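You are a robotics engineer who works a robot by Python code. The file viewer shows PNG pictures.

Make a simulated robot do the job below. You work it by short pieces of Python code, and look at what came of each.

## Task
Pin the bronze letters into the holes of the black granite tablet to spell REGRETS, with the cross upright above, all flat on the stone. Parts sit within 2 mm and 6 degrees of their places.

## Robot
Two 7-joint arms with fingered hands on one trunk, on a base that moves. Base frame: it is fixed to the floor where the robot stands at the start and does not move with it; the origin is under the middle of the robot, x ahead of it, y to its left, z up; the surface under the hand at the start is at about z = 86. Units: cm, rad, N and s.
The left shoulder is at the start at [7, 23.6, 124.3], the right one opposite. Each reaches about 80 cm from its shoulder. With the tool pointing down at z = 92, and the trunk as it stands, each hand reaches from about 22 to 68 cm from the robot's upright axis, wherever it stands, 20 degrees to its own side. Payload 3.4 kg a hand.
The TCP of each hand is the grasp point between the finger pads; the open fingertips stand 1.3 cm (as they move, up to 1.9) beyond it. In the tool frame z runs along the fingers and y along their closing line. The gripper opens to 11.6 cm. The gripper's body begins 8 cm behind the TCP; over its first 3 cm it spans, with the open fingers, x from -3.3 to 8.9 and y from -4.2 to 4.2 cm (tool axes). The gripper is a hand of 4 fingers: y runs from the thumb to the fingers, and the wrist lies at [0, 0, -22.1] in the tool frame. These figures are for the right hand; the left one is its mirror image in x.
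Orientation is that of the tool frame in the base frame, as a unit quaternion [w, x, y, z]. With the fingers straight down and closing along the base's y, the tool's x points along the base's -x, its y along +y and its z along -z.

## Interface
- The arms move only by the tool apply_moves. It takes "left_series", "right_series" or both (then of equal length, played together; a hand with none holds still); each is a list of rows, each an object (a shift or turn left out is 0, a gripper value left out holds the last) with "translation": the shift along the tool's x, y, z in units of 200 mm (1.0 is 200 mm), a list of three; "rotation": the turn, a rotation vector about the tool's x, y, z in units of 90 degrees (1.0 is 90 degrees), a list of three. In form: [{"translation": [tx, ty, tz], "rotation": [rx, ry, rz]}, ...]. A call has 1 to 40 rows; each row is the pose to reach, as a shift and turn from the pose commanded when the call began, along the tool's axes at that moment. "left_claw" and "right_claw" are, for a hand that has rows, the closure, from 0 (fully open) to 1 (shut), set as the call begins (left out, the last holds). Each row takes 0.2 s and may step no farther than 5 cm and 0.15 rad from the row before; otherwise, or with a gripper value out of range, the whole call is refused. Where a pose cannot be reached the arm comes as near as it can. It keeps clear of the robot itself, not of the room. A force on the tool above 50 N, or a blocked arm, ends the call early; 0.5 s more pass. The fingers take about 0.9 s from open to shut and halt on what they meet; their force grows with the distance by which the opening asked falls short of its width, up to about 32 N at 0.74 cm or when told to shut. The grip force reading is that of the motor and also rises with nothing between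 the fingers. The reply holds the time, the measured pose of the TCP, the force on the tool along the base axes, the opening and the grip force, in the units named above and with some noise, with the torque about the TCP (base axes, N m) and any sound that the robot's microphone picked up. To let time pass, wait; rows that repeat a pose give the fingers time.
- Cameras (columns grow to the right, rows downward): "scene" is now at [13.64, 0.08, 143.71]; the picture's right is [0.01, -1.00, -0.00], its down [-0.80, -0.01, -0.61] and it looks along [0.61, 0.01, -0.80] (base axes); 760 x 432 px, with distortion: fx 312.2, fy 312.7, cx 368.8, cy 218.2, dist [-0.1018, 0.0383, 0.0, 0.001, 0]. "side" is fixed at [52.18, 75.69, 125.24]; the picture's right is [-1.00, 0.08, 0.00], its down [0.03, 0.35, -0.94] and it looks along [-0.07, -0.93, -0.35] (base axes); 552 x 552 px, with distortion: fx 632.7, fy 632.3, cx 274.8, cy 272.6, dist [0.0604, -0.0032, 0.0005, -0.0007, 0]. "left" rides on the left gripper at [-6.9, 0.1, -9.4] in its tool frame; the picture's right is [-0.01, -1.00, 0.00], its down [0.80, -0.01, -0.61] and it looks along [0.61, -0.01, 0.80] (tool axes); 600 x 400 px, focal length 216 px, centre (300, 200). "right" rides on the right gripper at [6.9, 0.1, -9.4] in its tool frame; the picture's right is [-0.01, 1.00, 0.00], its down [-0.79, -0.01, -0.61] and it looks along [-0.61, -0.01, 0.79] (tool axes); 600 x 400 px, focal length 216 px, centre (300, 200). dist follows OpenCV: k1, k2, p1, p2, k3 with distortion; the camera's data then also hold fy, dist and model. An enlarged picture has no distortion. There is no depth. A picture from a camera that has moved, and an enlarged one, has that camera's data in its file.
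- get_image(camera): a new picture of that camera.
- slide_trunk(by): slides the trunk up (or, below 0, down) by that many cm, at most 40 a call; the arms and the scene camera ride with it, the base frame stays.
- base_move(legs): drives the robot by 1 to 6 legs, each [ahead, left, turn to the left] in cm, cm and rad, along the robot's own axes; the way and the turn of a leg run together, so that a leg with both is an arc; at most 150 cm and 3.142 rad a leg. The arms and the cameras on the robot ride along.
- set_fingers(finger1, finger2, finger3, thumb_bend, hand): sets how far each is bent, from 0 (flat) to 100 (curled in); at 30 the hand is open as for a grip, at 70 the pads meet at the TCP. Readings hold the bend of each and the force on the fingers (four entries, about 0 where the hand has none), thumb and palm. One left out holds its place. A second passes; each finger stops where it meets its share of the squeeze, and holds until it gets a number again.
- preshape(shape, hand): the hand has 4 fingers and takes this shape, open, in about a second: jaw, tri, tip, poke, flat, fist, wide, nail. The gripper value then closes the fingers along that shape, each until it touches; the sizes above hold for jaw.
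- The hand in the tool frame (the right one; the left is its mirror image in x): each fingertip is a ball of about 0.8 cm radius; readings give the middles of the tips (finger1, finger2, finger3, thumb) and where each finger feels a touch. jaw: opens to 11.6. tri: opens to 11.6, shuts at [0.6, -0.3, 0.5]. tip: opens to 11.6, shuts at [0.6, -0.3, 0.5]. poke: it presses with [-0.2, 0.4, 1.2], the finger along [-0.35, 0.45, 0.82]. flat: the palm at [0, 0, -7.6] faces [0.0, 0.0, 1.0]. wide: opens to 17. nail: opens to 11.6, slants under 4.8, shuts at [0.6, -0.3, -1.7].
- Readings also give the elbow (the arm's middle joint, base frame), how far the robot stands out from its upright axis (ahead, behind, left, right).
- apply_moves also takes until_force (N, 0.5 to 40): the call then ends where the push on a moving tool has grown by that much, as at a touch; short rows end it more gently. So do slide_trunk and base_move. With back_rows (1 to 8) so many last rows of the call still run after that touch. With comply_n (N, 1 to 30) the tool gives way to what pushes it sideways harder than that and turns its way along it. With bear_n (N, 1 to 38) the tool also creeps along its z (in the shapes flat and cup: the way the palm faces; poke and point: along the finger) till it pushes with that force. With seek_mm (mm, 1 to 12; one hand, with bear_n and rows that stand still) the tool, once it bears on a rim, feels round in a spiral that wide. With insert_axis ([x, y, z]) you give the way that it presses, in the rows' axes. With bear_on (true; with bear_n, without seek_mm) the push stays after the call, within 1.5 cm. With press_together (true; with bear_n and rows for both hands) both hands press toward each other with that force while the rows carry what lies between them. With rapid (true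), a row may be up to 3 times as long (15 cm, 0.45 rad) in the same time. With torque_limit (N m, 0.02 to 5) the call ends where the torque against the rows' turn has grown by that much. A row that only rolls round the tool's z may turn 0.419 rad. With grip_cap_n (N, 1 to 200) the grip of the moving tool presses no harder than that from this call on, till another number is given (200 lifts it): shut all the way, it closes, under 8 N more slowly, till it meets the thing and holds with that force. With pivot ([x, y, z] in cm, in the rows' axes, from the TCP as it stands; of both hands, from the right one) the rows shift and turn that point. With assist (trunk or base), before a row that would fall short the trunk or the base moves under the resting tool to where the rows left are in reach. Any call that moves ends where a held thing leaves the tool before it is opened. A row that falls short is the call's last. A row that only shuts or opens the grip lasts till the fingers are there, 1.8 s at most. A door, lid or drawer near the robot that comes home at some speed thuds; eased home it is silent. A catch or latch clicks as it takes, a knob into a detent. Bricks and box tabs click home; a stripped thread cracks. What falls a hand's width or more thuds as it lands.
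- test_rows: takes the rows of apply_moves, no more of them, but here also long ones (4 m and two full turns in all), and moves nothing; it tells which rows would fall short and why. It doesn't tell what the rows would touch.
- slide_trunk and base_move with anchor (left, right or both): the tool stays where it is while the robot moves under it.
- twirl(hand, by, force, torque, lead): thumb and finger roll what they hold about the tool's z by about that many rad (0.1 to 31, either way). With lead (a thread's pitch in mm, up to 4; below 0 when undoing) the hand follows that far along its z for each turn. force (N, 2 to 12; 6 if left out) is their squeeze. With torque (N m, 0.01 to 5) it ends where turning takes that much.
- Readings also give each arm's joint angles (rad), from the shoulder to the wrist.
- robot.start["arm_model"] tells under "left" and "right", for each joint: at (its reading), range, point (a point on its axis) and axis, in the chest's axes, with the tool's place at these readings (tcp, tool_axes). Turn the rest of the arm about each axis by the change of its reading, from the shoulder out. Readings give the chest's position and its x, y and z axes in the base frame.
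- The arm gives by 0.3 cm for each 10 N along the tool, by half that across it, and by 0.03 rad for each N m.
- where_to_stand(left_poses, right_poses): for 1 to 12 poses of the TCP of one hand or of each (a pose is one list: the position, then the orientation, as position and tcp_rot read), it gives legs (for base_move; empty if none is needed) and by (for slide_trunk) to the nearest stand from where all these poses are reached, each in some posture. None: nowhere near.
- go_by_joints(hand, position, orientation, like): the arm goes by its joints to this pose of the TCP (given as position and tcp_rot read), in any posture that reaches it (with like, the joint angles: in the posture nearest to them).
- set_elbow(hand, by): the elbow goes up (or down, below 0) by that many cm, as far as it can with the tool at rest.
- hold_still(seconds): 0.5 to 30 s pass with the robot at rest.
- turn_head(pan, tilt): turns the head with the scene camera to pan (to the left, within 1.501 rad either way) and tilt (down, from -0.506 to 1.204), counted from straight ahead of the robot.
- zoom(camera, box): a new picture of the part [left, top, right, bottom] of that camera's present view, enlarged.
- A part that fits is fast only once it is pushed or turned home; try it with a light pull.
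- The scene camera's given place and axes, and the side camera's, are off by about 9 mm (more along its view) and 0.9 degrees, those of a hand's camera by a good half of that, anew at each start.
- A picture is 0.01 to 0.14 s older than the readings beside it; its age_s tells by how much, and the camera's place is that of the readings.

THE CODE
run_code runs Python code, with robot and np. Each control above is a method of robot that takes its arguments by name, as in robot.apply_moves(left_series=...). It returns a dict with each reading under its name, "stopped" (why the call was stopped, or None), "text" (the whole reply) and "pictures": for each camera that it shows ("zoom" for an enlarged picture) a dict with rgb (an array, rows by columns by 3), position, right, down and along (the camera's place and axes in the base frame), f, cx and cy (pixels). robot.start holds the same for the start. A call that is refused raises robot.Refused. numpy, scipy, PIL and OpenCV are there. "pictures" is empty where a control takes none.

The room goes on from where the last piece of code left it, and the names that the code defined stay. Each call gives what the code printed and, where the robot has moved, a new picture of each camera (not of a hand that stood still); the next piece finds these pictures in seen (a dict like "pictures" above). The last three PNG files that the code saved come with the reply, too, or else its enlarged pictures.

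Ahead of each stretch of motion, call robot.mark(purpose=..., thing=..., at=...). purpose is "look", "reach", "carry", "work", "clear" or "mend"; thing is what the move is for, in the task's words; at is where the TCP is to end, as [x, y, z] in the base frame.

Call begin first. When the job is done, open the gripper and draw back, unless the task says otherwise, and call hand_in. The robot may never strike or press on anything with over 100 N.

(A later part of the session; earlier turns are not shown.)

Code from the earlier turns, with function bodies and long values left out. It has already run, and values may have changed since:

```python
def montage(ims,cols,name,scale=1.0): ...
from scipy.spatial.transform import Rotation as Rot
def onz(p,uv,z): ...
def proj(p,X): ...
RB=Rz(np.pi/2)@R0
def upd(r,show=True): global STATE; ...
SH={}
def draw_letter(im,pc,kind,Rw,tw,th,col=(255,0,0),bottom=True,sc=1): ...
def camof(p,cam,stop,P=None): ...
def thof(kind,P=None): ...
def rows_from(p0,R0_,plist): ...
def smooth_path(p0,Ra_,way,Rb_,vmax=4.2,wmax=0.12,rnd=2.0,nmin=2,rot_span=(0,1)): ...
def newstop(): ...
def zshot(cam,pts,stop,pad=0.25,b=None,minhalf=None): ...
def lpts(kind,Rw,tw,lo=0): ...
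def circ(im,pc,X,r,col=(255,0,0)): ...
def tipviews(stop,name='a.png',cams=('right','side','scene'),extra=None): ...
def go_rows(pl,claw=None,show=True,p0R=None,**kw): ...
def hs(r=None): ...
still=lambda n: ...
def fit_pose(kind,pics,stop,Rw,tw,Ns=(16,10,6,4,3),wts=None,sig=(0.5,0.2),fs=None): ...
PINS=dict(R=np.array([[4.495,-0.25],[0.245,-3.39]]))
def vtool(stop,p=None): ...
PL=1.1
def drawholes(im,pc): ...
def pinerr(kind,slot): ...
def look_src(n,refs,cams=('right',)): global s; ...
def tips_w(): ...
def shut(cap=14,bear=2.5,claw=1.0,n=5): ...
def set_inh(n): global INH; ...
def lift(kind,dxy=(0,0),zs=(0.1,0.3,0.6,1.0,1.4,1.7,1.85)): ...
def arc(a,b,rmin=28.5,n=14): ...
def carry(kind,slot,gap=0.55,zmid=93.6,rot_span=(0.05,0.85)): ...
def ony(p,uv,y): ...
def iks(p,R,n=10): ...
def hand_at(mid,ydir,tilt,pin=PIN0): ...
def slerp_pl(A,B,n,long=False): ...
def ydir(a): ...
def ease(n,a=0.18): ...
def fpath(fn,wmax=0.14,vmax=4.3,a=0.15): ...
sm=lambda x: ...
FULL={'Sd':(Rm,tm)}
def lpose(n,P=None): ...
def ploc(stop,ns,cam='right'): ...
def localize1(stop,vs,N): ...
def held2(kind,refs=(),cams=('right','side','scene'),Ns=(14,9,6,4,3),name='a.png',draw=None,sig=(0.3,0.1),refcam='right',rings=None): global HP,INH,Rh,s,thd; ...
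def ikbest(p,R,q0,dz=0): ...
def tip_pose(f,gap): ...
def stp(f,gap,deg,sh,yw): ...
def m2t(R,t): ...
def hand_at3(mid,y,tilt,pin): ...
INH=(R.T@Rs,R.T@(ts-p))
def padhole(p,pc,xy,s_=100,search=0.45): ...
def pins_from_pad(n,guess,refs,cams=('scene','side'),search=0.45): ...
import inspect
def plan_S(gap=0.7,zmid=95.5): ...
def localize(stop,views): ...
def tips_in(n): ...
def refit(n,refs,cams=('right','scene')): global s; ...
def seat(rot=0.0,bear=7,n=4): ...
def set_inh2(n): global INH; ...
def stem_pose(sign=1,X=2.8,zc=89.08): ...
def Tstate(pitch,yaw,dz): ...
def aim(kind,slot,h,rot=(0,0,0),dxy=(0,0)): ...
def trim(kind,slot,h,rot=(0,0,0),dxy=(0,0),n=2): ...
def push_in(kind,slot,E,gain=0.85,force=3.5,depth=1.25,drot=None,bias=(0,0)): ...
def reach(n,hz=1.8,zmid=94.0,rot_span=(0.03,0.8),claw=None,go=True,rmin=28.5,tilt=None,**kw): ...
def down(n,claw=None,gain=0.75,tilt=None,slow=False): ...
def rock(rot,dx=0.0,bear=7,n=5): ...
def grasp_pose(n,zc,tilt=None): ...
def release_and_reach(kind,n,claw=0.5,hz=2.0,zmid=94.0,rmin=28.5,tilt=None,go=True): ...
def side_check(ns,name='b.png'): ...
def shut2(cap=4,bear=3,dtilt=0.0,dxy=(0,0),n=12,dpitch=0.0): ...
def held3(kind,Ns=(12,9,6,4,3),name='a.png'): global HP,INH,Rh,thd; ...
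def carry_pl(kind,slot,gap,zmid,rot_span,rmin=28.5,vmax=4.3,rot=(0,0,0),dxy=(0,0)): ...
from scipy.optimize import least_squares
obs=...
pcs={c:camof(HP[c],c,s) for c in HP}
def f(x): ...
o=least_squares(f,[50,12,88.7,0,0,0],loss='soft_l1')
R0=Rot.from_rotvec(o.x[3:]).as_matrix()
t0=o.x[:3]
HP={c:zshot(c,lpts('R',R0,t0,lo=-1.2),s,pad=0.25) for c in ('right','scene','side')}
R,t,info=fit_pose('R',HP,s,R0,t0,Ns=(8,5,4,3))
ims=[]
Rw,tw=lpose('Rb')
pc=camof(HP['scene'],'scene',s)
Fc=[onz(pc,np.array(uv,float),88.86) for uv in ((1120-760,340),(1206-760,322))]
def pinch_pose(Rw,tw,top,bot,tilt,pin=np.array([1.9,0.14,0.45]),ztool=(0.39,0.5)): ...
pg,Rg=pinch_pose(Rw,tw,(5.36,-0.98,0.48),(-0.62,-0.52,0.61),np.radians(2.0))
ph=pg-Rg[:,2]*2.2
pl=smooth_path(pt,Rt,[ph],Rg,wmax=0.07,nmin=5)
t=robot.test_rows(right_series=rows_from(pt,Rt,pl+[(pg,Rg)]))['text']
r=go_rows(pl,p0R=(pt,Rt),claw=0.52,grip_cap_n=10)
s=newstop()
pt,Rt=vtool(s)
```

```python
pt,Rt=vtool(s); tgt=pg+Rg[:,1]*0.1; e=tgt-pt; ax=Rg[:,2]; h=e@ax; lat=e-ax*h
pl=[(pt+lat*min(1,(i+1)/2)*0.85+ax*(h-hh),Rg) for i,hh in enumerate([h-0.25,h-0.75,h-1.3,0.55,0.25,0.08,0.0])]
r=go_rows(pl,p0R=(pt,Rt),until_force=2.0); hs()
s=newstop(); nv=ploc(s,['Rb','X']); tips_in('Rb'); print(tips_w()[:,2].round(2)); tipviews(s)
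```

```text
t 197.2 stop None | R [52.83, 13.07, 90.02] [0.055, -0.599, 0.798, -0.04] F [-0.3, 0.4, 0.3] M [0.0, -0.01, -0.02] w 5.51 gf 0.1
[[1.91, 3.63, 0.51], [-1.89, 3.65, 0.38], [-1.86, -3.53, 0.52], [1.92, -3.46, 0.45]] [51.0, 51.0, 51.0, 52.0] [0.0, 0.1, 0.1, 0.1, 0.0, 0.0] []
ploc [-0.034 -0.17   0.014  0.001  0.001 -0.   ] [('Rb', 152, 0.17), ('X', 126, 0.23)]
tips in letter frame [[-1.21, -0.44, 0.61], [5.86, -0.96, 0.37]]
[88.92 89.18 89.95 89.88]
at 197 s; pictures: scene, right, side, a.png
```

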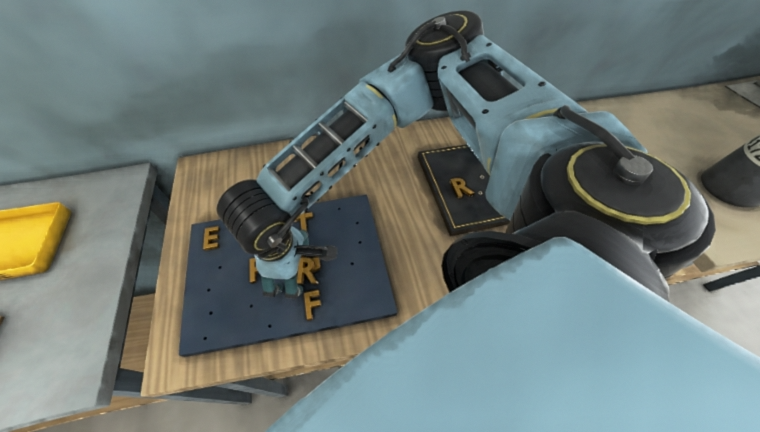

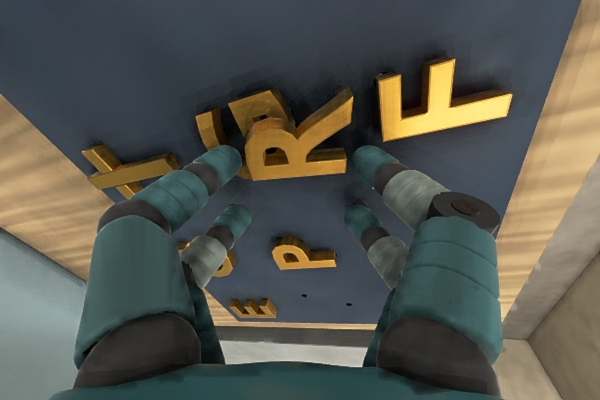

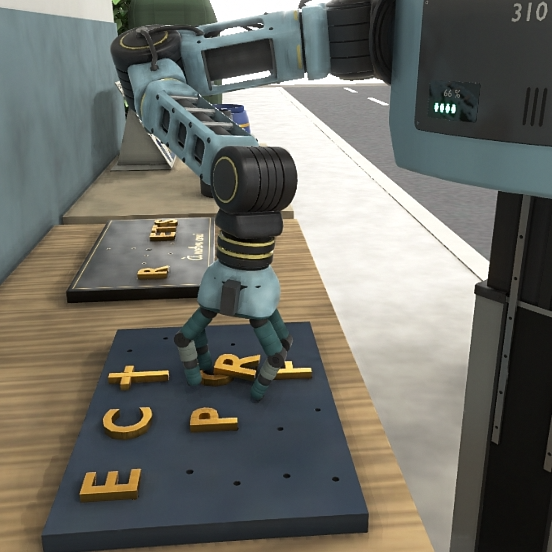

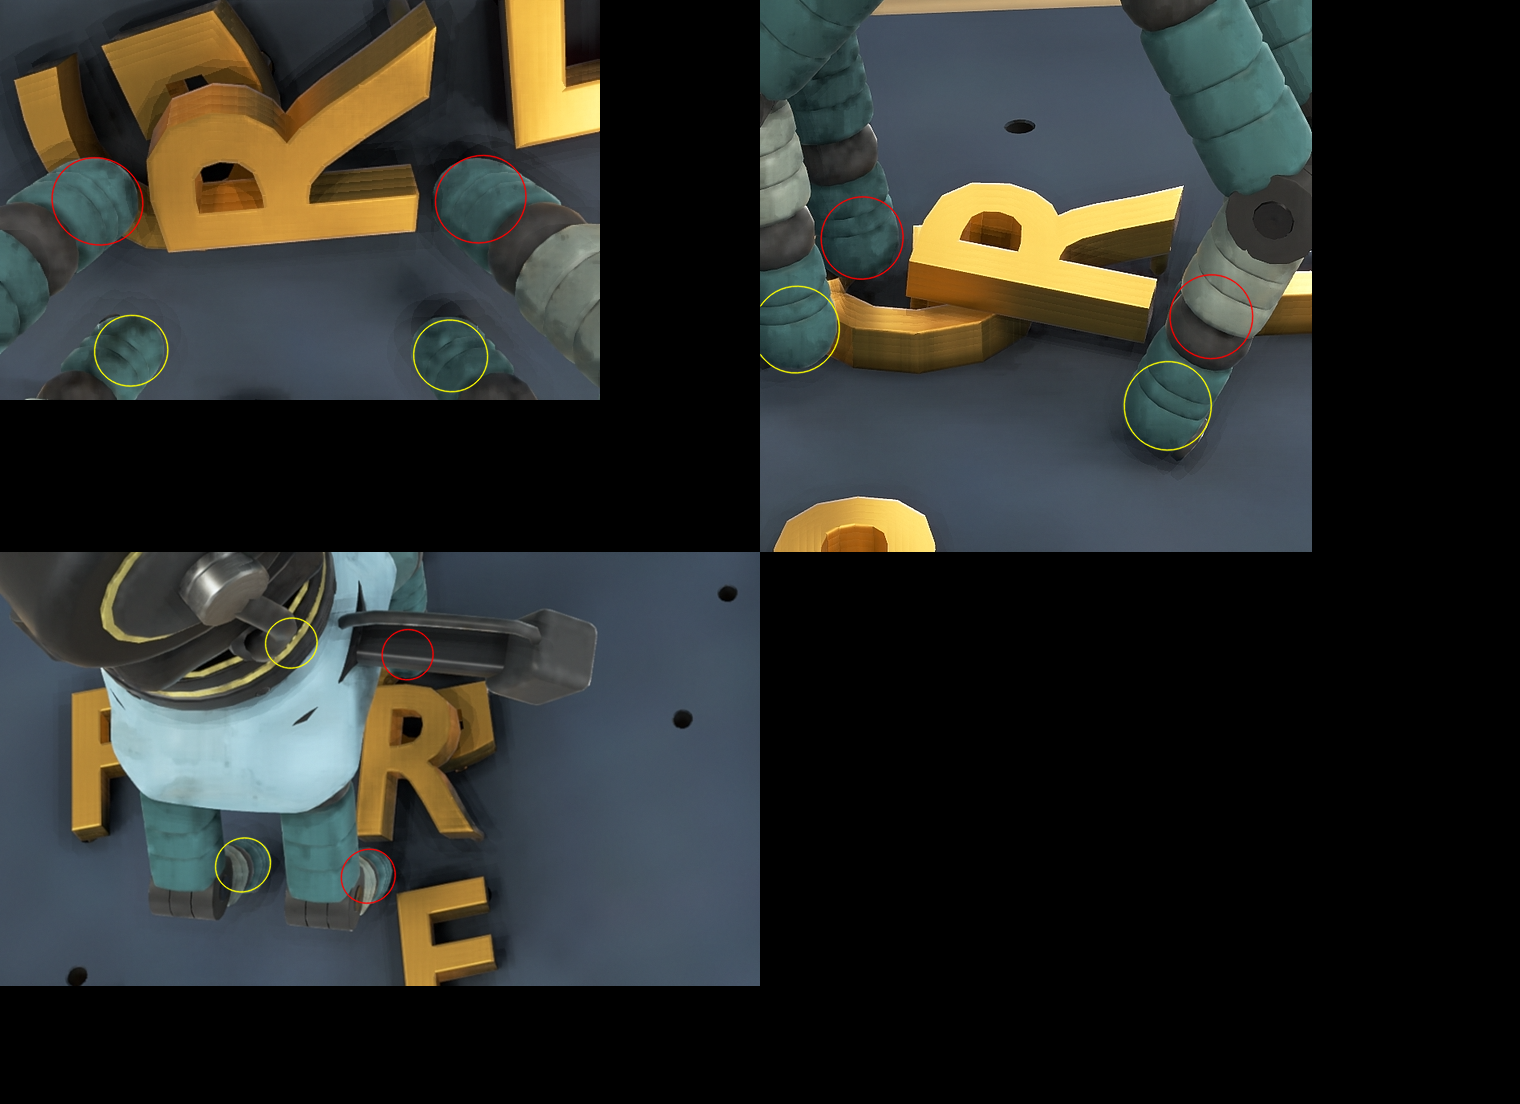

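```python
set_inh2('Rb')
r=upd(robot.apply_moves(right_series=still(6),right_claw=1.0,grip_cap_n=10)); hs()
nv=held2('R',refs=['X'],cams=('right','scene','side'),Ns=(14,9,6,4,3))
```

```text
t 199.3 stop None | R [52.82, 13.07, 90.02] [0.055, -0.599, 0.798, -0.04] F [-0.4, 0.9, -0.3] M [0.01, 0.01, -0.01] w 2.83 gf 10.0
[[1.89, 3.12, 0.46], [-1.81, 0.72, 0.51], [-1.92, -0.69, 0.49], [1.92, -3.01, 0.37]] [54.0, 70.0, 70.0, 54.0] [1.7, 0.0, 0.0, 0.0, 1.5, 0.0] ['right_touch: [[1.75, 2.42, 0.49], -, -, [1.9, -2.41, 0.37]]']
ploc [ 0.012 -0.148 -0.004  0.001  0.     0.001] [('X', 129, 0.29)]
letter [50.351 12.252 88.449] rv [-0.197 -0.134 -0.229] {'right': (148, 0.17), 'scene': (116, 0.71), 'side': (73, 0.16)} 
 slip in hand [-0.002 -0.006  0.011] [-0.002  0.     0.008] tool [52.906 13.01  89.975]
 tips in letter frame [[-0.71, -0.49, 0.65], [5.4, -0.93, 0.48]]
at 199 s; pictures: scene, right, side, a.png
```

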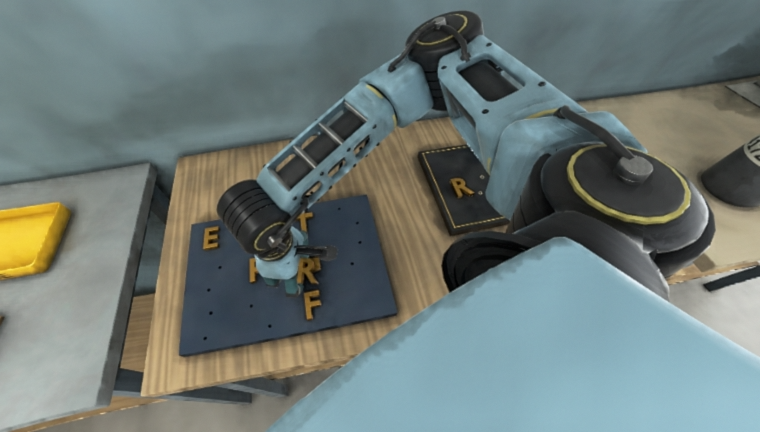

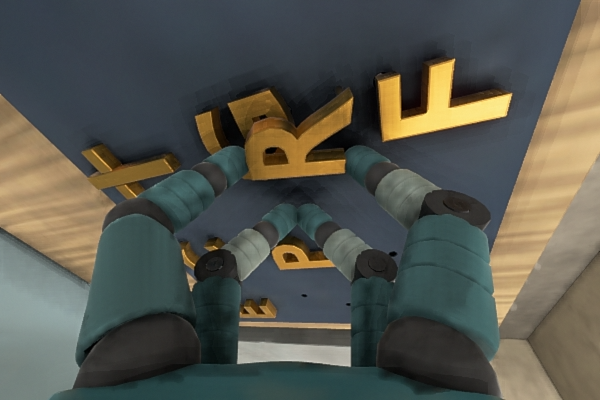

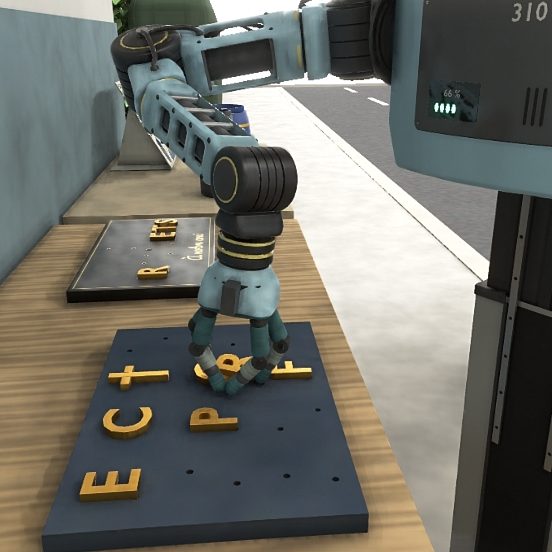

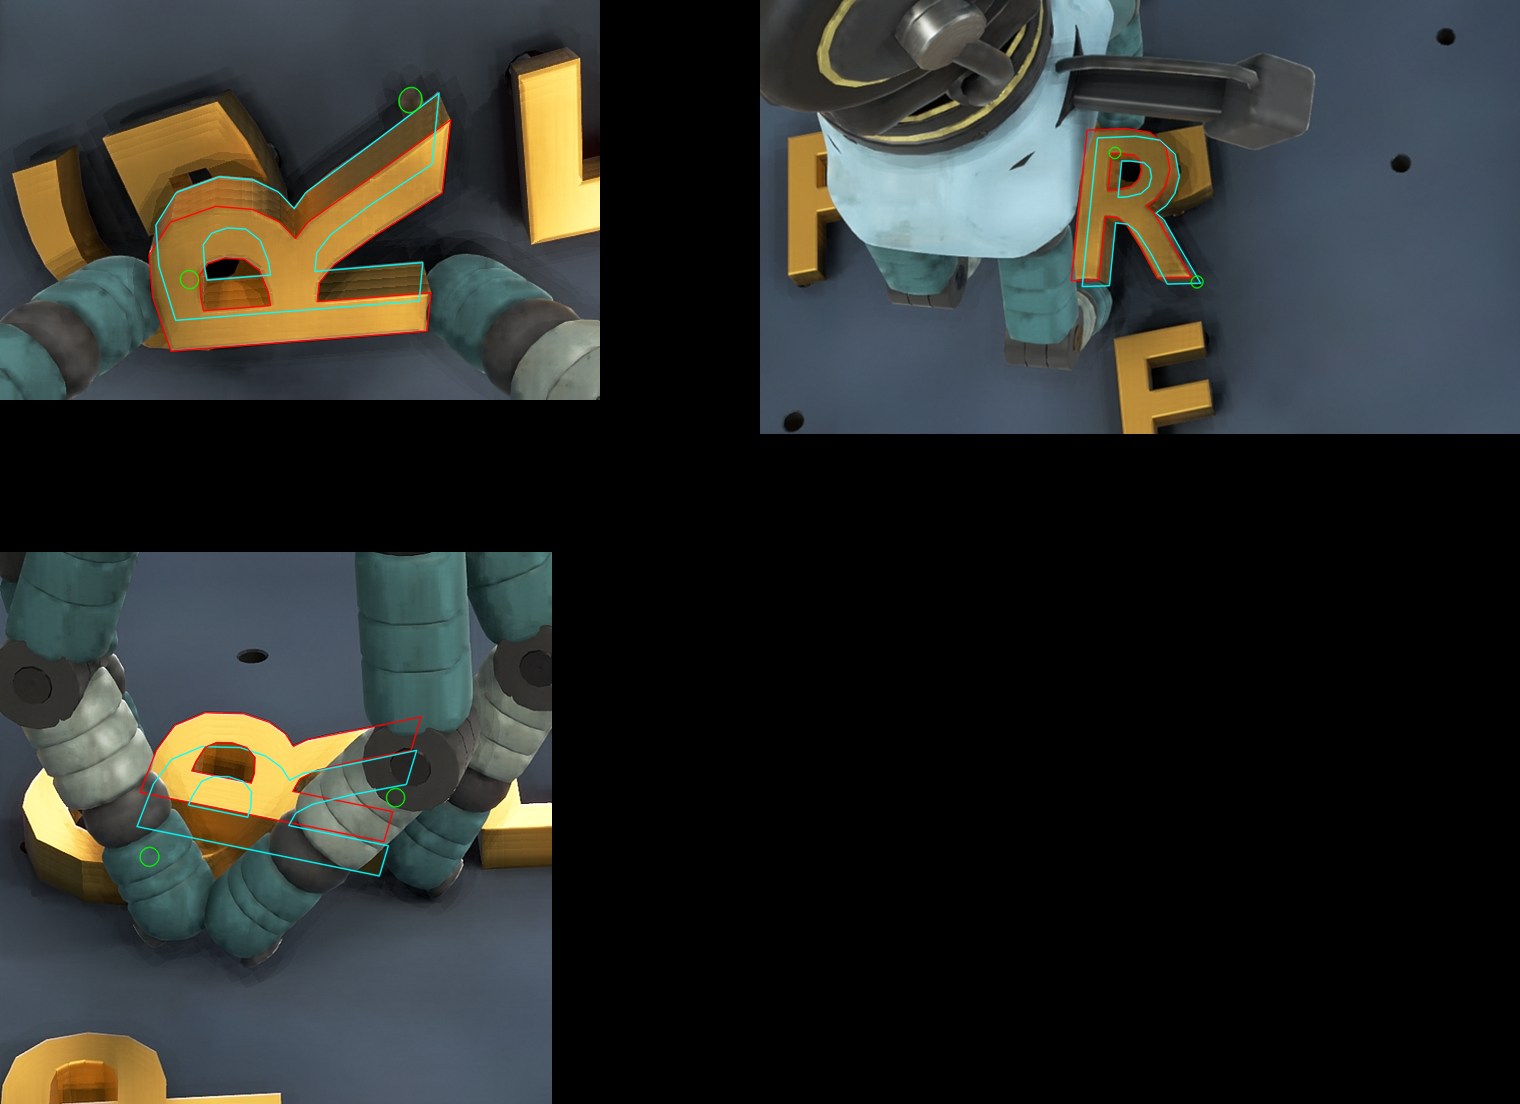

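```python
r=upd(robot.apply_moves(right_series=still(4))); hs()
nv=held2('R',refs=['X'],cams=('right','scene','side'),Ns=(9,6,4,3))
```

```text
t 200.3 stop None | R [52.83, 13.07, 90.01] [0.055, -0.599, 0.798, -0.04] F [0.5, -0.5, 0.0] M [0.02, 0.0, 0.02] w 2.78 gf 9.9
[[1.87, 2.86, 0.43], [-2.0, 0.65, 0.37], [-1.87, -0.5, 0.39], [1.91, -2.87, 0.38]] [55.0, 71.0, 71.0, 55.0] [9.7, 0.0, 0.1, 0.1, 9.7, 0.1] ['right_touch: [[1.77, 2.4, 0.43], -, -, [1.94, -2.39, 0.4]]']
ploc [ 0.011 -0.149 -0.003  0.001  0.     0.001] [('X', 129, 0.31)]
letter [50.385 12.271 88.505] rv [-0.183 -0.119 -0.236] {'right': (132, 0.16), 'scene': (99, 0.75), 'side': (70, 0.16)} 
 slip in hand [-0.002 -0.022 -0.007] [-0.016 -0.011  0.01 ] tool [52.916 13.003 89.966]
 tips in letter frame [[-0.49, -0.51, 0.6], [5.23, -0.88, 0.52]]
at 200 s; pictures: scene, side, a.png
```

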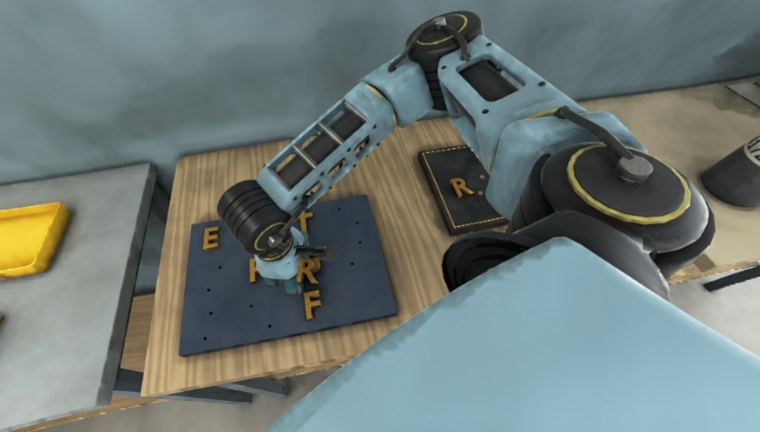

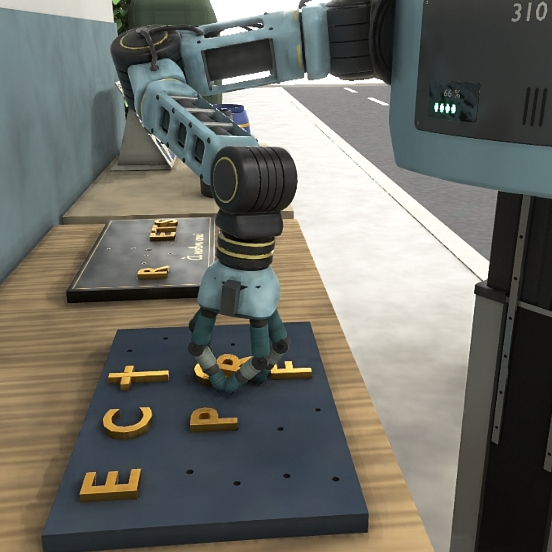

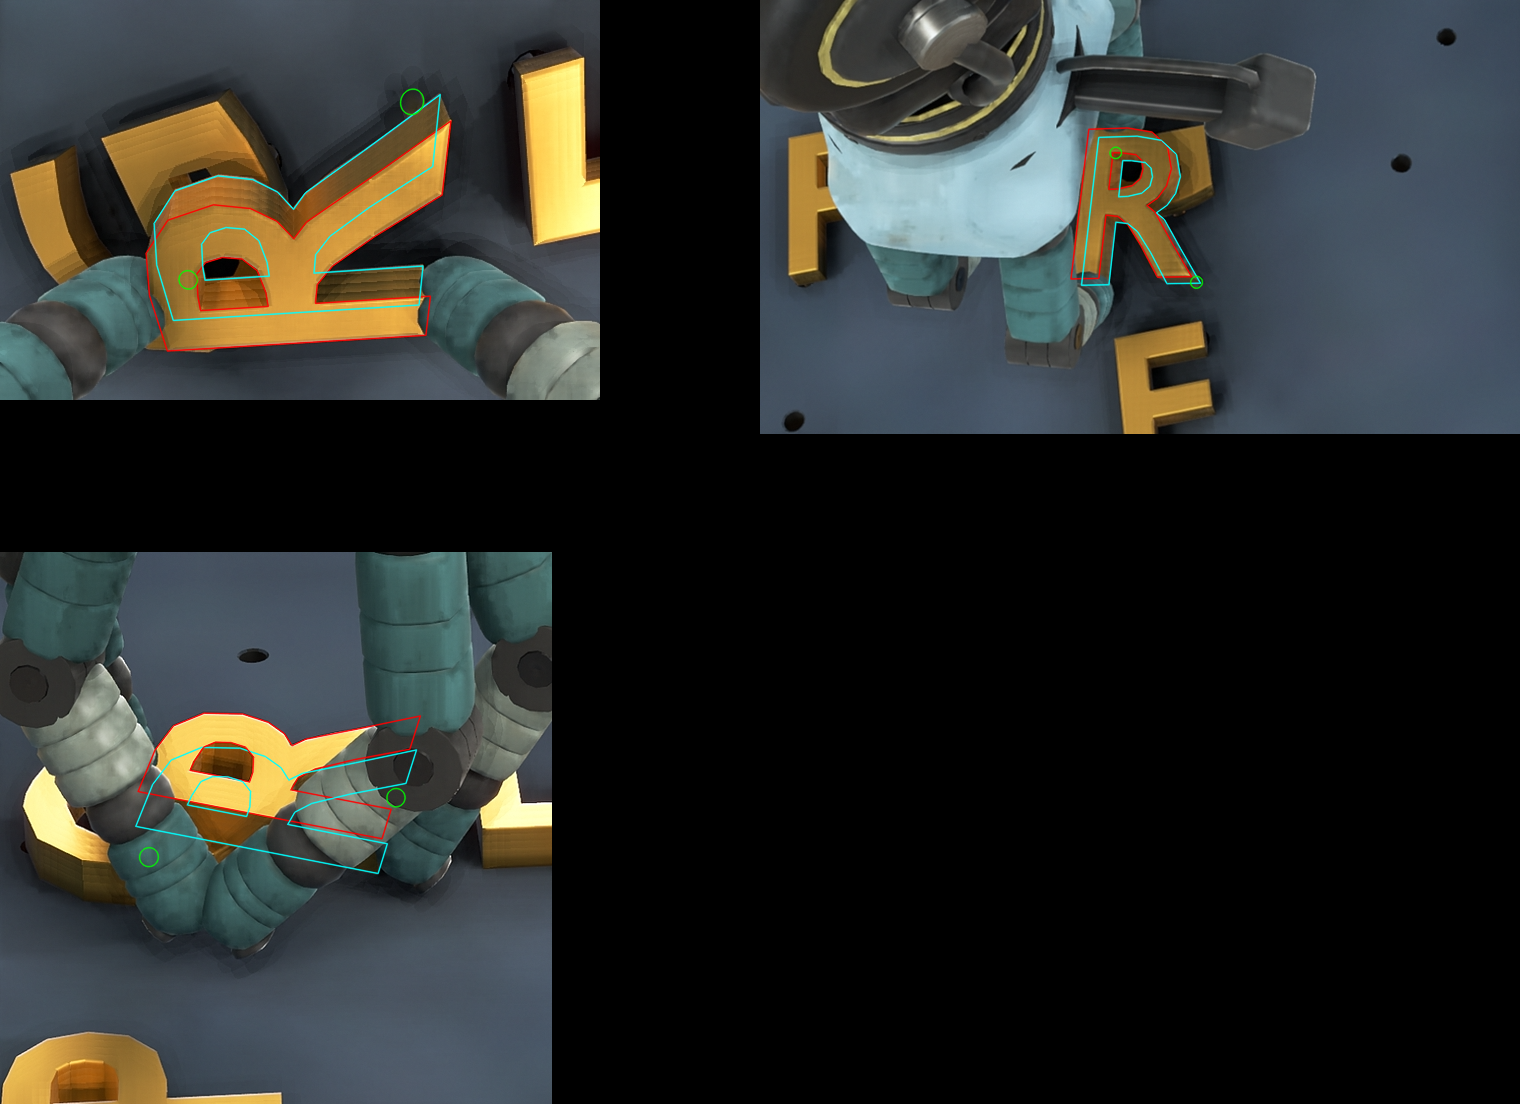

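```python
r=lift('R',zs=(0.15,0.5,1.1,1.7,2.1))
nv=held2('R',refs=['X'],cams=('right','scene','side'),Ns=(12,9,6,4,3))
ploc(s,['X','Ea'],'scene'); Rw,tw=lpose('G'); HP={c:zshot(c,lpts('G',Rw,tw),s,pad=0.3) for c in ('right','scene','side')}
R,t,info=fit_pose('G',HP,s,Rw,tw,Ns=(6,4,3)); print('G moved',t-tw,Rot.from_matrix(R@Rw.T).as_rotvec(),info)
```

```text
t 201.7 stop None | R [52.81, 13.05, 91.98] [0.056, -0.596, 0.8, -0.044] F [0.3, -0.7, -0.9] M [0.04, -0.03, 0.0] w 2.77 gf 9.8
[[1.87, 2.86, 0.43], [-2.0, 0.65, 0.37], [-1.87, -0.5, 0.39], [1.91, -2.87, 0.38]] [55.0, 71.0, 71.0, 55.0] [9.6, 0.1, 0.0, 0.0, 9.6, 0.0] ['right_touch: [[1.78, 2.37, 0.43], -, -, [1.86, -2.4, 0.39]]']
ploc [-0.037  0.089 -0.012 -0.001 -0.    -0.001] [('X', 137, 0.15)]
letter [50.294 12.389 90.532] rv [-0.129 -0.139 -0.243] {'right': (124, 0.25), 'scene': (96, 0.83), 'side': (65, 0.14)} 
 slip in hand [0.007 0.008 0.095] [ 0.003 -0.057  0.001] tool [52.81  13.061 92.01 ]
 tips in letter frame [[-0.48, -0.52, 0.63], [5.24, -0.88, 0.53]]
ploc [ 0.009  0.003  0.005 -0.     0.     0.   ] [('X', 96, 0.1), ('Ea', 195, 0.22)]
G moved [-0.011 -0.012 -0.011] [-0.001 -0.003  0.003] {'right': (96, 0.11), 'scene': (74, 0.23), 'side': (112, 0.38)}
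at 202 s; pictures: scene, right, side, a.png
```

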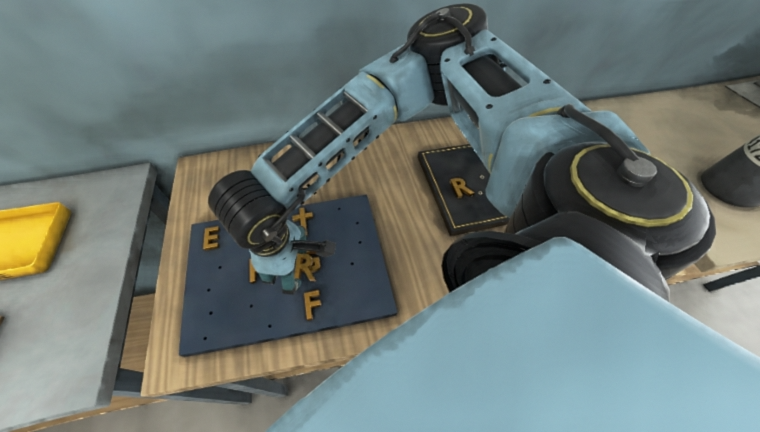

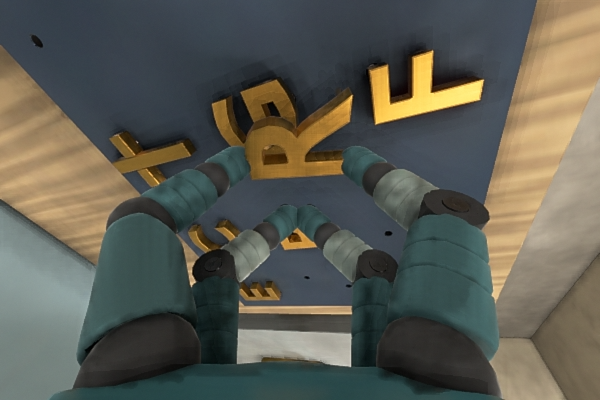

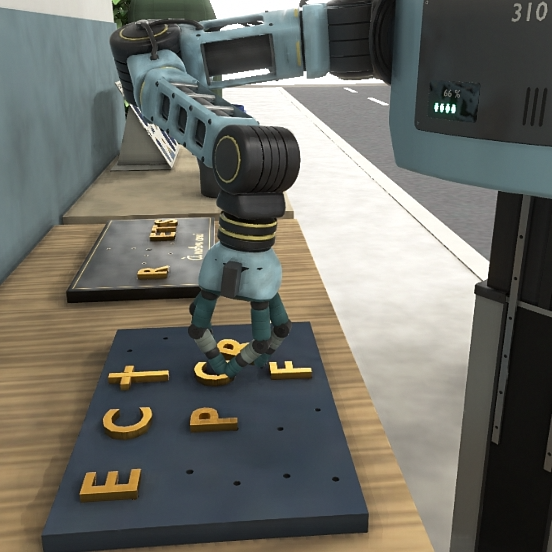

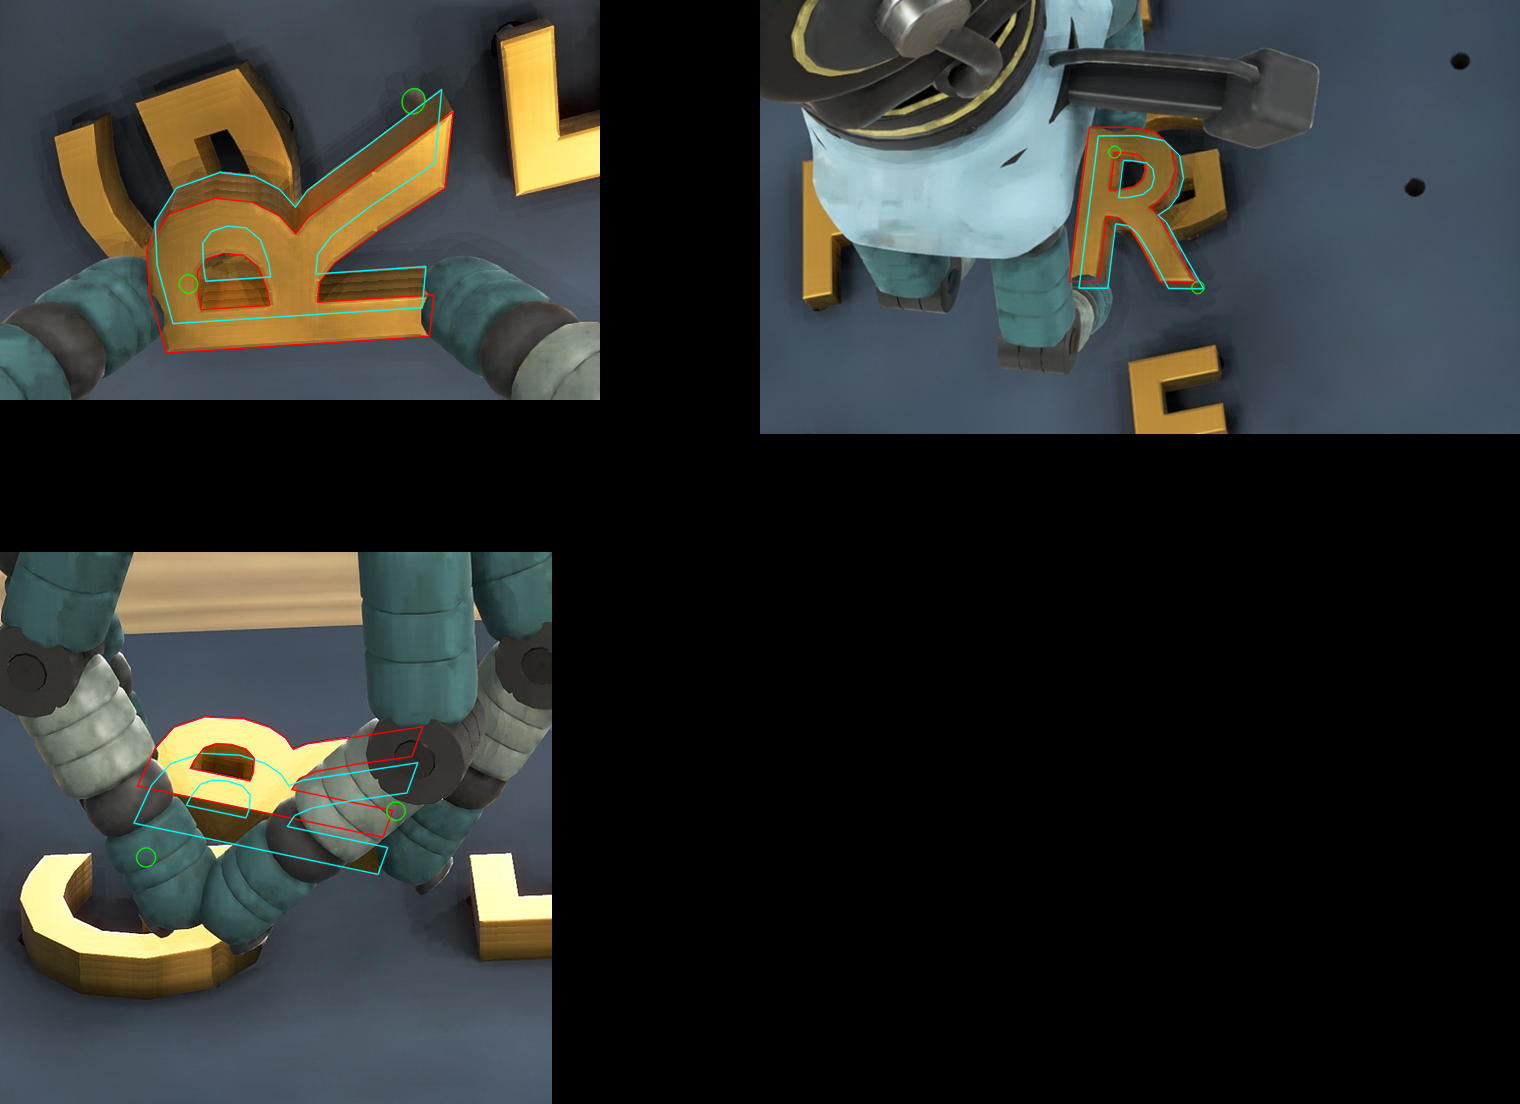

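```python
pt,Rt,pl=carry_pl('R','R2',0.75,93.6,(0.03,0.85),25,vmax=4.9,rot=(-0.14,0,0))
t=robot.test_rows(right_series=rows_from(pt,Rt,pl))['text']; print(len(pl),t[:300])
if t.startswith('every row'):
    robot.mark(purpose='carry',thing='bronze letter R',at=[float(x) for x in pl[-1][0]])
    r=go_rows(pl,p0R=(pt,Rt)); hs(); print(r['right_joint angles'],'out of reach' in r['text'])
    if not r['stopped']:
        INH=(Rot.from_rotvec([0,-0.12,0]).as_matrix()@INH[0],Rot.from_rotvec([0,-0.12,0]).as_matrix()@(INH[1]-[1.89,0,0.4])+[1.89,0,0.4])
        nv=held2('R',refs=['E2'],cams=('right','side'),Ns=(20,14,9,6,4,3),rings=[['R2b'],['Xb'],['Gb'],['Gt'],['E1t']],draw=drawholes,sig=(0.3,0.2))
        E=pinerr('R','R2'); print(tips_w()[:,2])
```

```text
15 every row is in reach
right fingertips at the last pose, as now bent (base frame): [[63.2, -39.2, 90.2], [65.6, -35.5, 90.3], [66.7, -35.5, 90.3], [69.0, -39.4, 90.2]]
t 205.8 stop None | R [66.28, -37.31, 90.86] [-0.005, -0.692, 0.722, 0.006] F [0.1, 0.3, -0.1] M [0.02, -0.01, 0.0] w 2.76 gf 10.0
[[1.87, 2.86, 0.43], [-2.0, 0.65, 0.37], [-1.87, -0.5, 0.39], [1.91, -2.87, 0.38]] [55.0, 71.0, 71.0, 55.0] [9.2, 0.0, 0.0, 0.1, 9.2, 0.0] ['right_touch: [[1.81, 2.41, 0.33], -, -, [1.85, -2.42, 0.33]]']
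[1.532, 2.135, -1.929, 1.723, -1.607, 1.197, 0.239] False
rings ['R2b', 'Xb', 'Gb', 'Gt']
loc right [0.0537, -0.0031, -0.1133, 0.0002, -0.0, 0.0006] ring res px [('R2b', [0.7, -0.2]), ('Xb', [-0.2, 0.1]), ('Gb', [-0.1, 0.3]), ('Gt', [-0.4, -0.1])]
Traceback (most recent call last):
  File "code130", line 8, in <module>
    nv=held2('R',refs=['E2'],cams=('right','side'),Ns=(20,14,9,6,4,3),rings=[['R2b'],['Xb'],['Gb'],['Gt'],['E1t']],draw=drawholes,sig=(0.3,0.2))
  File "code51", line 11, in held2
    n2=ploc(s,refs,refcam)
  File "code49", line 12, in ploc
    remeasure(nv,N); localize1(stop,nv,N)
                     ~~~~~~~~~^^^^^^^^^^^
  File "code49", line 15, in localize1
    cam=vs[0]['cam']; PAR.setdefault(('s',cam,stop),np.zeros(6)); m,sg=prior(('s',cam,stop)); fs=0.3*max(1,N/4)
        ~~^^^
IndexError: list index out of range
at 206 s; pictures: scene, right, side, 1352_zoom.png, 1353_zoom.png, 1354_zoom.png
```

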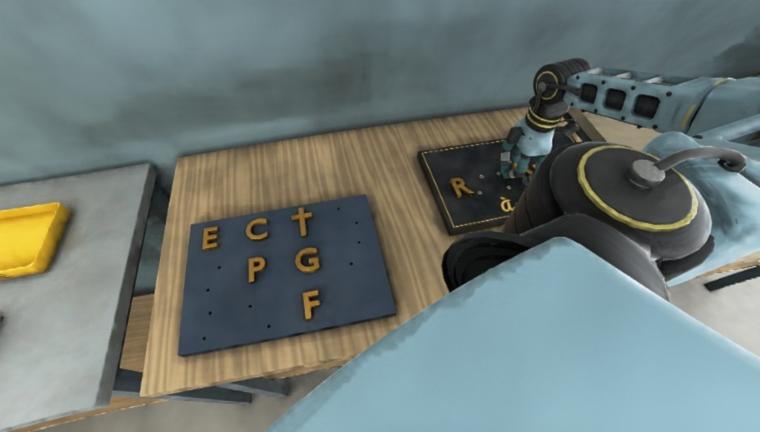

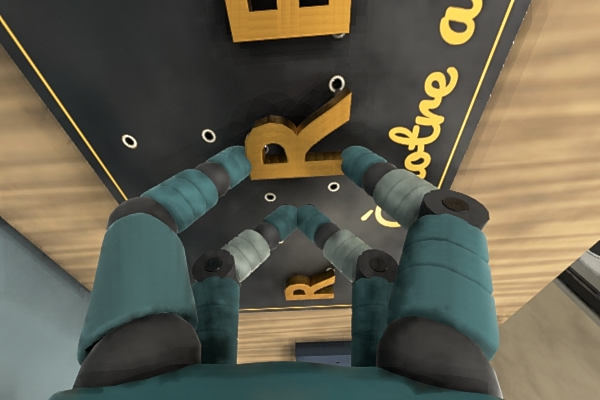

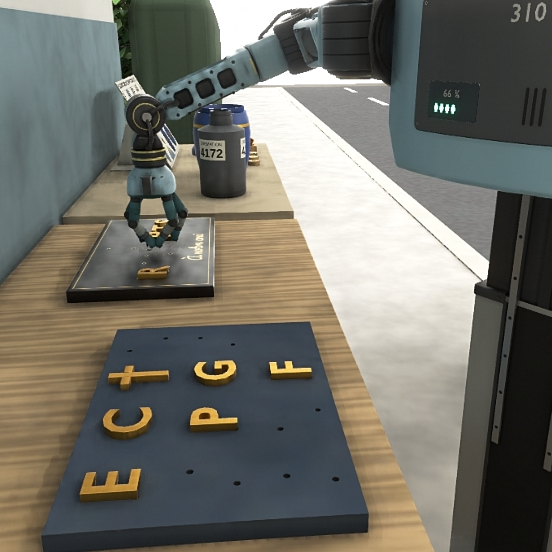

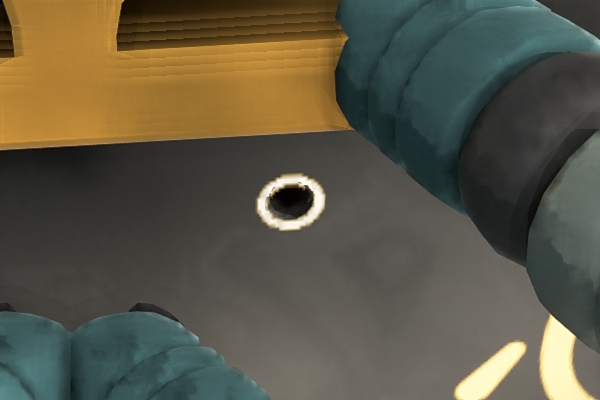

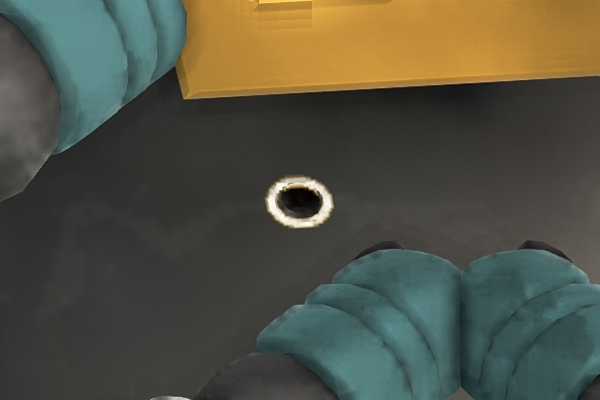

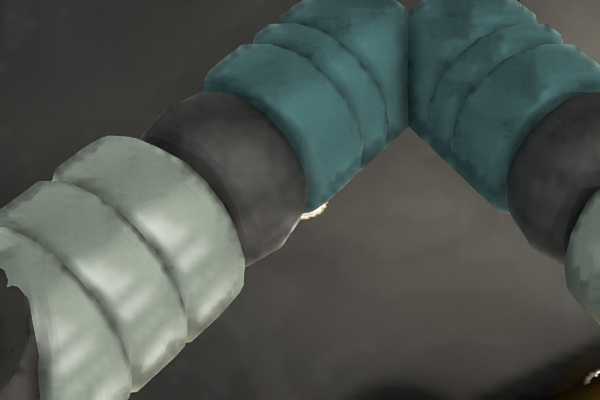

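```python
RG=[['R2b'],['Xb'],['Xt'],['Gb'],['Gt']]
nv=held2('R',cams=('right','side'),Ns=(20,14,9,6,4,3),rings=RG,draw=drawholes,sig=(0.3,0.2))
E=pinerr('R','R2'); print(tips_w()[:,2], 'rel tilt',np.degrees(np.arcsin(-INH[0][0,2])))
```

```text
rings ['R2b', 'Xb', 'Xt', 'Gb', 'Gt']
loc right [0.0578, -0.0017, -0.1211, 0.0003, -0.0005, 0.001] ring res px [('R2b', [0.4, -0.0]), ('Xb', [0.2, 0.5]), ('Xt', [-0.5, -0.6]), ('Gb', [0.0, 0.2]), ('Gt', [-0.0, -0.1])]
letter [ 63.664 -38.613  89.706] rv [-0.054 -0.002  0.006] {'right': (156, 0.15), 'side': (40, 0.44)} 
 slip in hand [ 0.007  0.005 -0.043] [-0.001  0.033  0.007] tool [ 66.124 -37.375  90.729]
 tips in letter frame [[-0.49, -0.54, 0.62], [5.23, -0.85, 0.54]]
pin tips - holes [[0.104, 0.161, 0.613], [0.084, 0.193, 0.775]]
[90.355 90.369 90.327 90.296] rel tilt 3.0121571005806382
at 206 s; pictures: a.png
```

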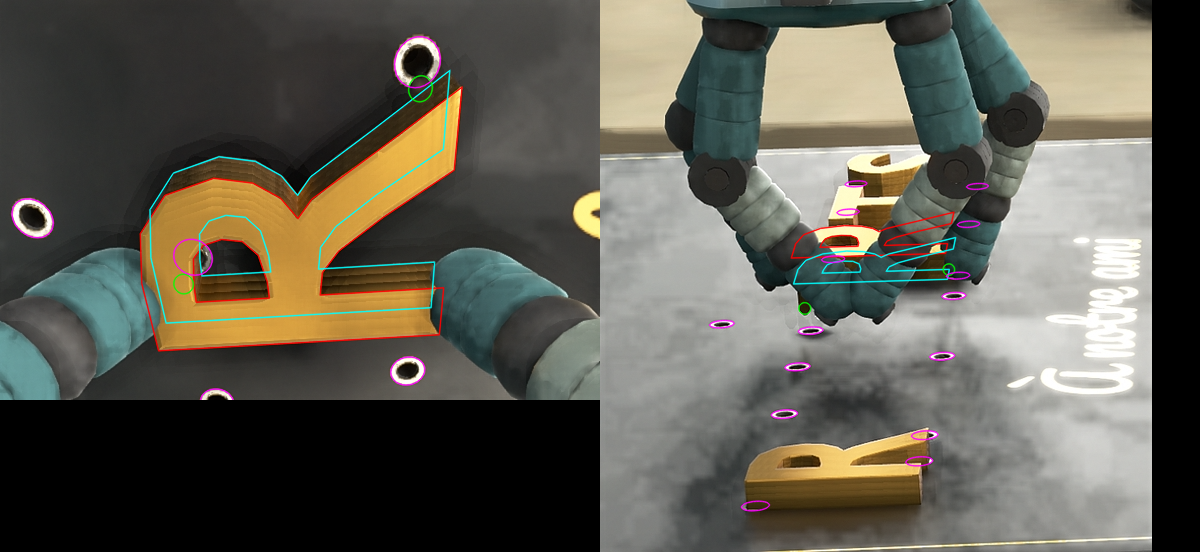

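```python
r=trim('R','R2',0.28,rot=(-0.02,0,0),dxy=(0.0,-0.04),n=2)
nv=held2('R',cams=('right','side'),Ns=(9,6,4,3),rings=RG,draw=drawholes,sig=(0.3,0.2))
E=pinerr('R','R2'); print(tips_w()[:,2], 'rel tilt',np.degrees(np.arcsin(-INH[0][0,2])))
```

```text
move [-0.11  -0.287 -0.311] [0.034 0.002 0.006]
t 206.5 stop None | R [66.17, -37.77, 90.41] [0.005, -0.695, 0.719, 0.014] F [0.6, 0.7, -0.5] M [0.03, 0.03, -0.01] w 2.76 gf 10.0
[[1.87, 2.86, 0.43], [-2.0, 0.65, 0.37], [-1.87, -0.5, 0.39], [1.91, -2.87, 0.38]] [55.0, 71.0, 71.0, 55.0] [9.2, 0.0, 0.0, 0.0, 9.2, 0.0] ['right_touch: [[1.85, 2.41, 0.41], -, -, [1.96, -2.38, 0.45]]']
rings ['Xb', 'Xt', 'Gb', 'Gt']
loc right [0.1741, -0.0165, -0.104, 0.0005, 0.0008, -0.0004] ring res px [('Xb', [0.5, 0.5]), ('Xt', [-0.8, -0.2]), ('Gb', [0.4, -0.3]), ('Gt', [0.7, -0.2])]
letter [ 63.618 -38.926  89.364] rv [-0.023 -0.005  0.016] {'right': (153, 0.14), 'side': (33, 0.38)} 
 slip in hand [-0.002  0.001  0.002] [-0.001 -0.001 -0.   ] tool [ 66.066 -37.698  90.431]
 tips in letter frame [[-0.49, -0.54, 0.62], [5.24, -0.86, 0.54]]
pin tips - holes [[0.063, -0.076, 0.274], [0.072, -0.086, 0.327]]
[89.995 90.132 90.088 89.947] rel tilt 2.977529804890217
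at 206 s; pictures: scene, right, side, a.png
```

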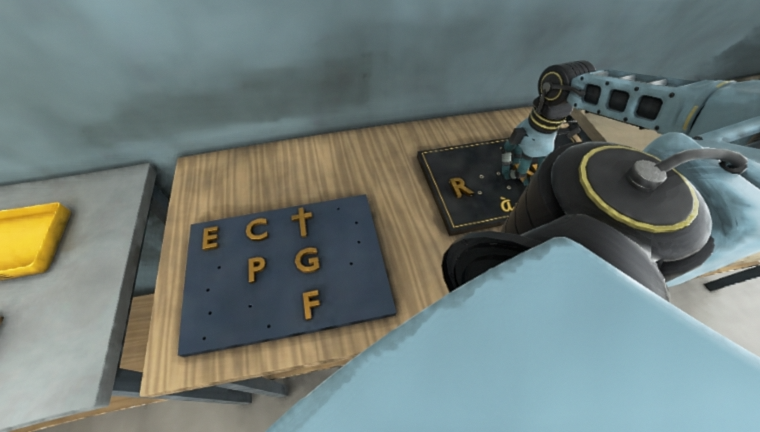

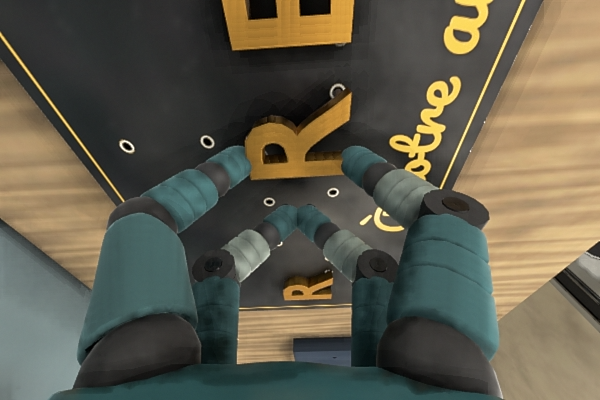

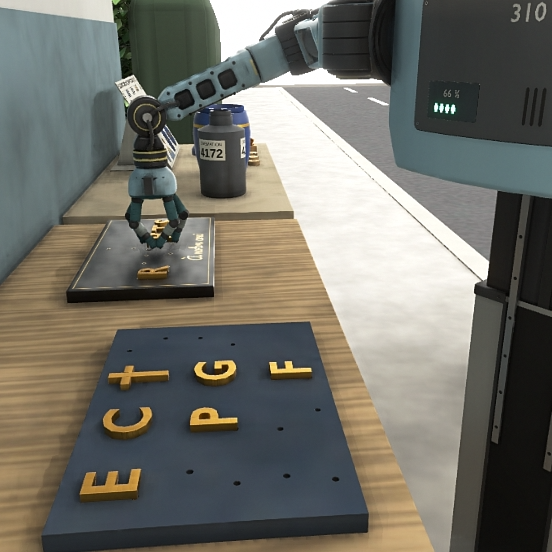

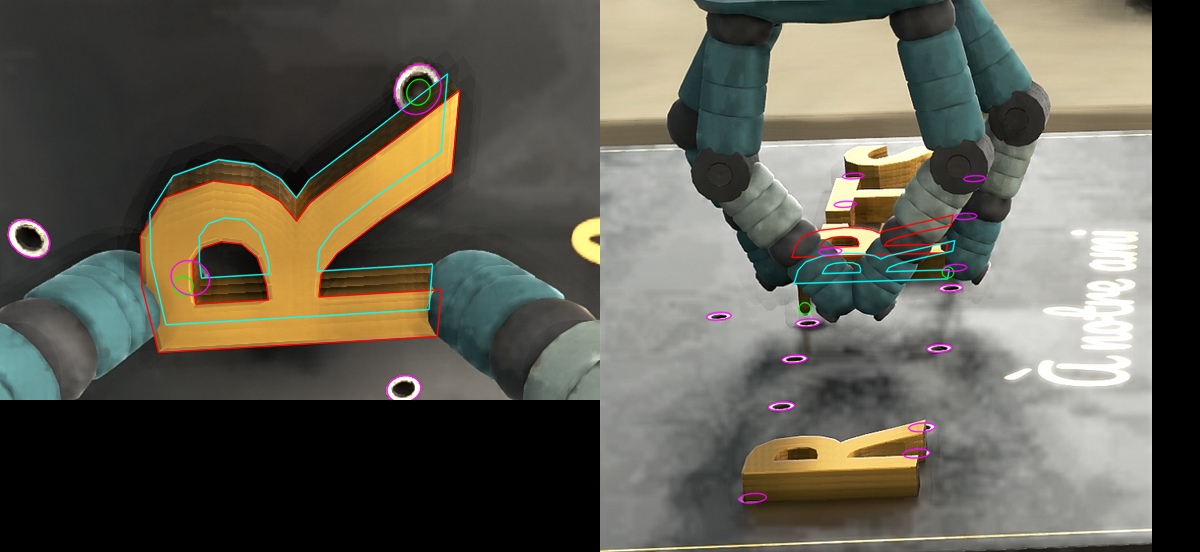

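```python
r=push_in('R','R2',E,gain=0.75,force=3.5,depth=1.2,drot=(0.008,0,0))
nv=held2('R',cams=('right','side'),Ns=(12,9,6,4,3),rings=RG[1:],draw=drawholes,sig=(0.3,0.2))
E=pinerr('R','R2'); print(tips_w()[:,2])
```

```text
t 209.1 stop stopped in row 11 (right hand): the force on the tool changed by as much as was asked; the commanded pose now lies on the row's line, as far along as the tool got | R [66.14, -37.63, 89.51] [0.007, -0.695, 0.718, 0.023] F [0.8, 0.3, -0.2] M [0.0, -0.04, 0.02] w 2.78 gf 9.7
[[1.94, 2.94, 0.46], [-2.0, 0.65, 0.37], [-1.87, -0.5, 0.39], [1.89, -2.81, 0.29]] [55.0, 71.0, 71.0, 55.0] [9.7, 0.0, 0.0, 0.0, 11.4, 0.0] ['right_touch: [[1.72, 2.44, 0.43], -, -, [1.88, -2.42, 0.5]]']
rings ['Xb', 'Xt', 'Gb', 'Gt']
loc right [0.0668, 0.0185, -0.0026, -0.0001, -0.0001, 0.0004] ring res px [('Xb', [0.6, 0.6]), ('Xt', [-0.5, -0.5]), ('Gb', [-0.3, -0.0]), ('Gt', [0.4, -0.1])]
letter [ 63.515 -38.821  88.36 ] rv [-0.02  -0.012  0.012] {'right': (153, 0.14), 'side': (37, 0.33)} 
 slip in hand [ 0.005  0.041 -0.016] [0.014 0.007 0.004] tool [ 65.992 -37.604  89.453]
 tips in letter frame [[-0.53, -0.62, 0.62], [5.22, -0.82, 0.58]]
pin tips - holes [[-0.033, 0.015, -0.694], [-0.036, 0.02, -0.682]]
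[88.986 89.176 89.124 89.024]
at 209 s; pictures: scene, right, side, a.png
```

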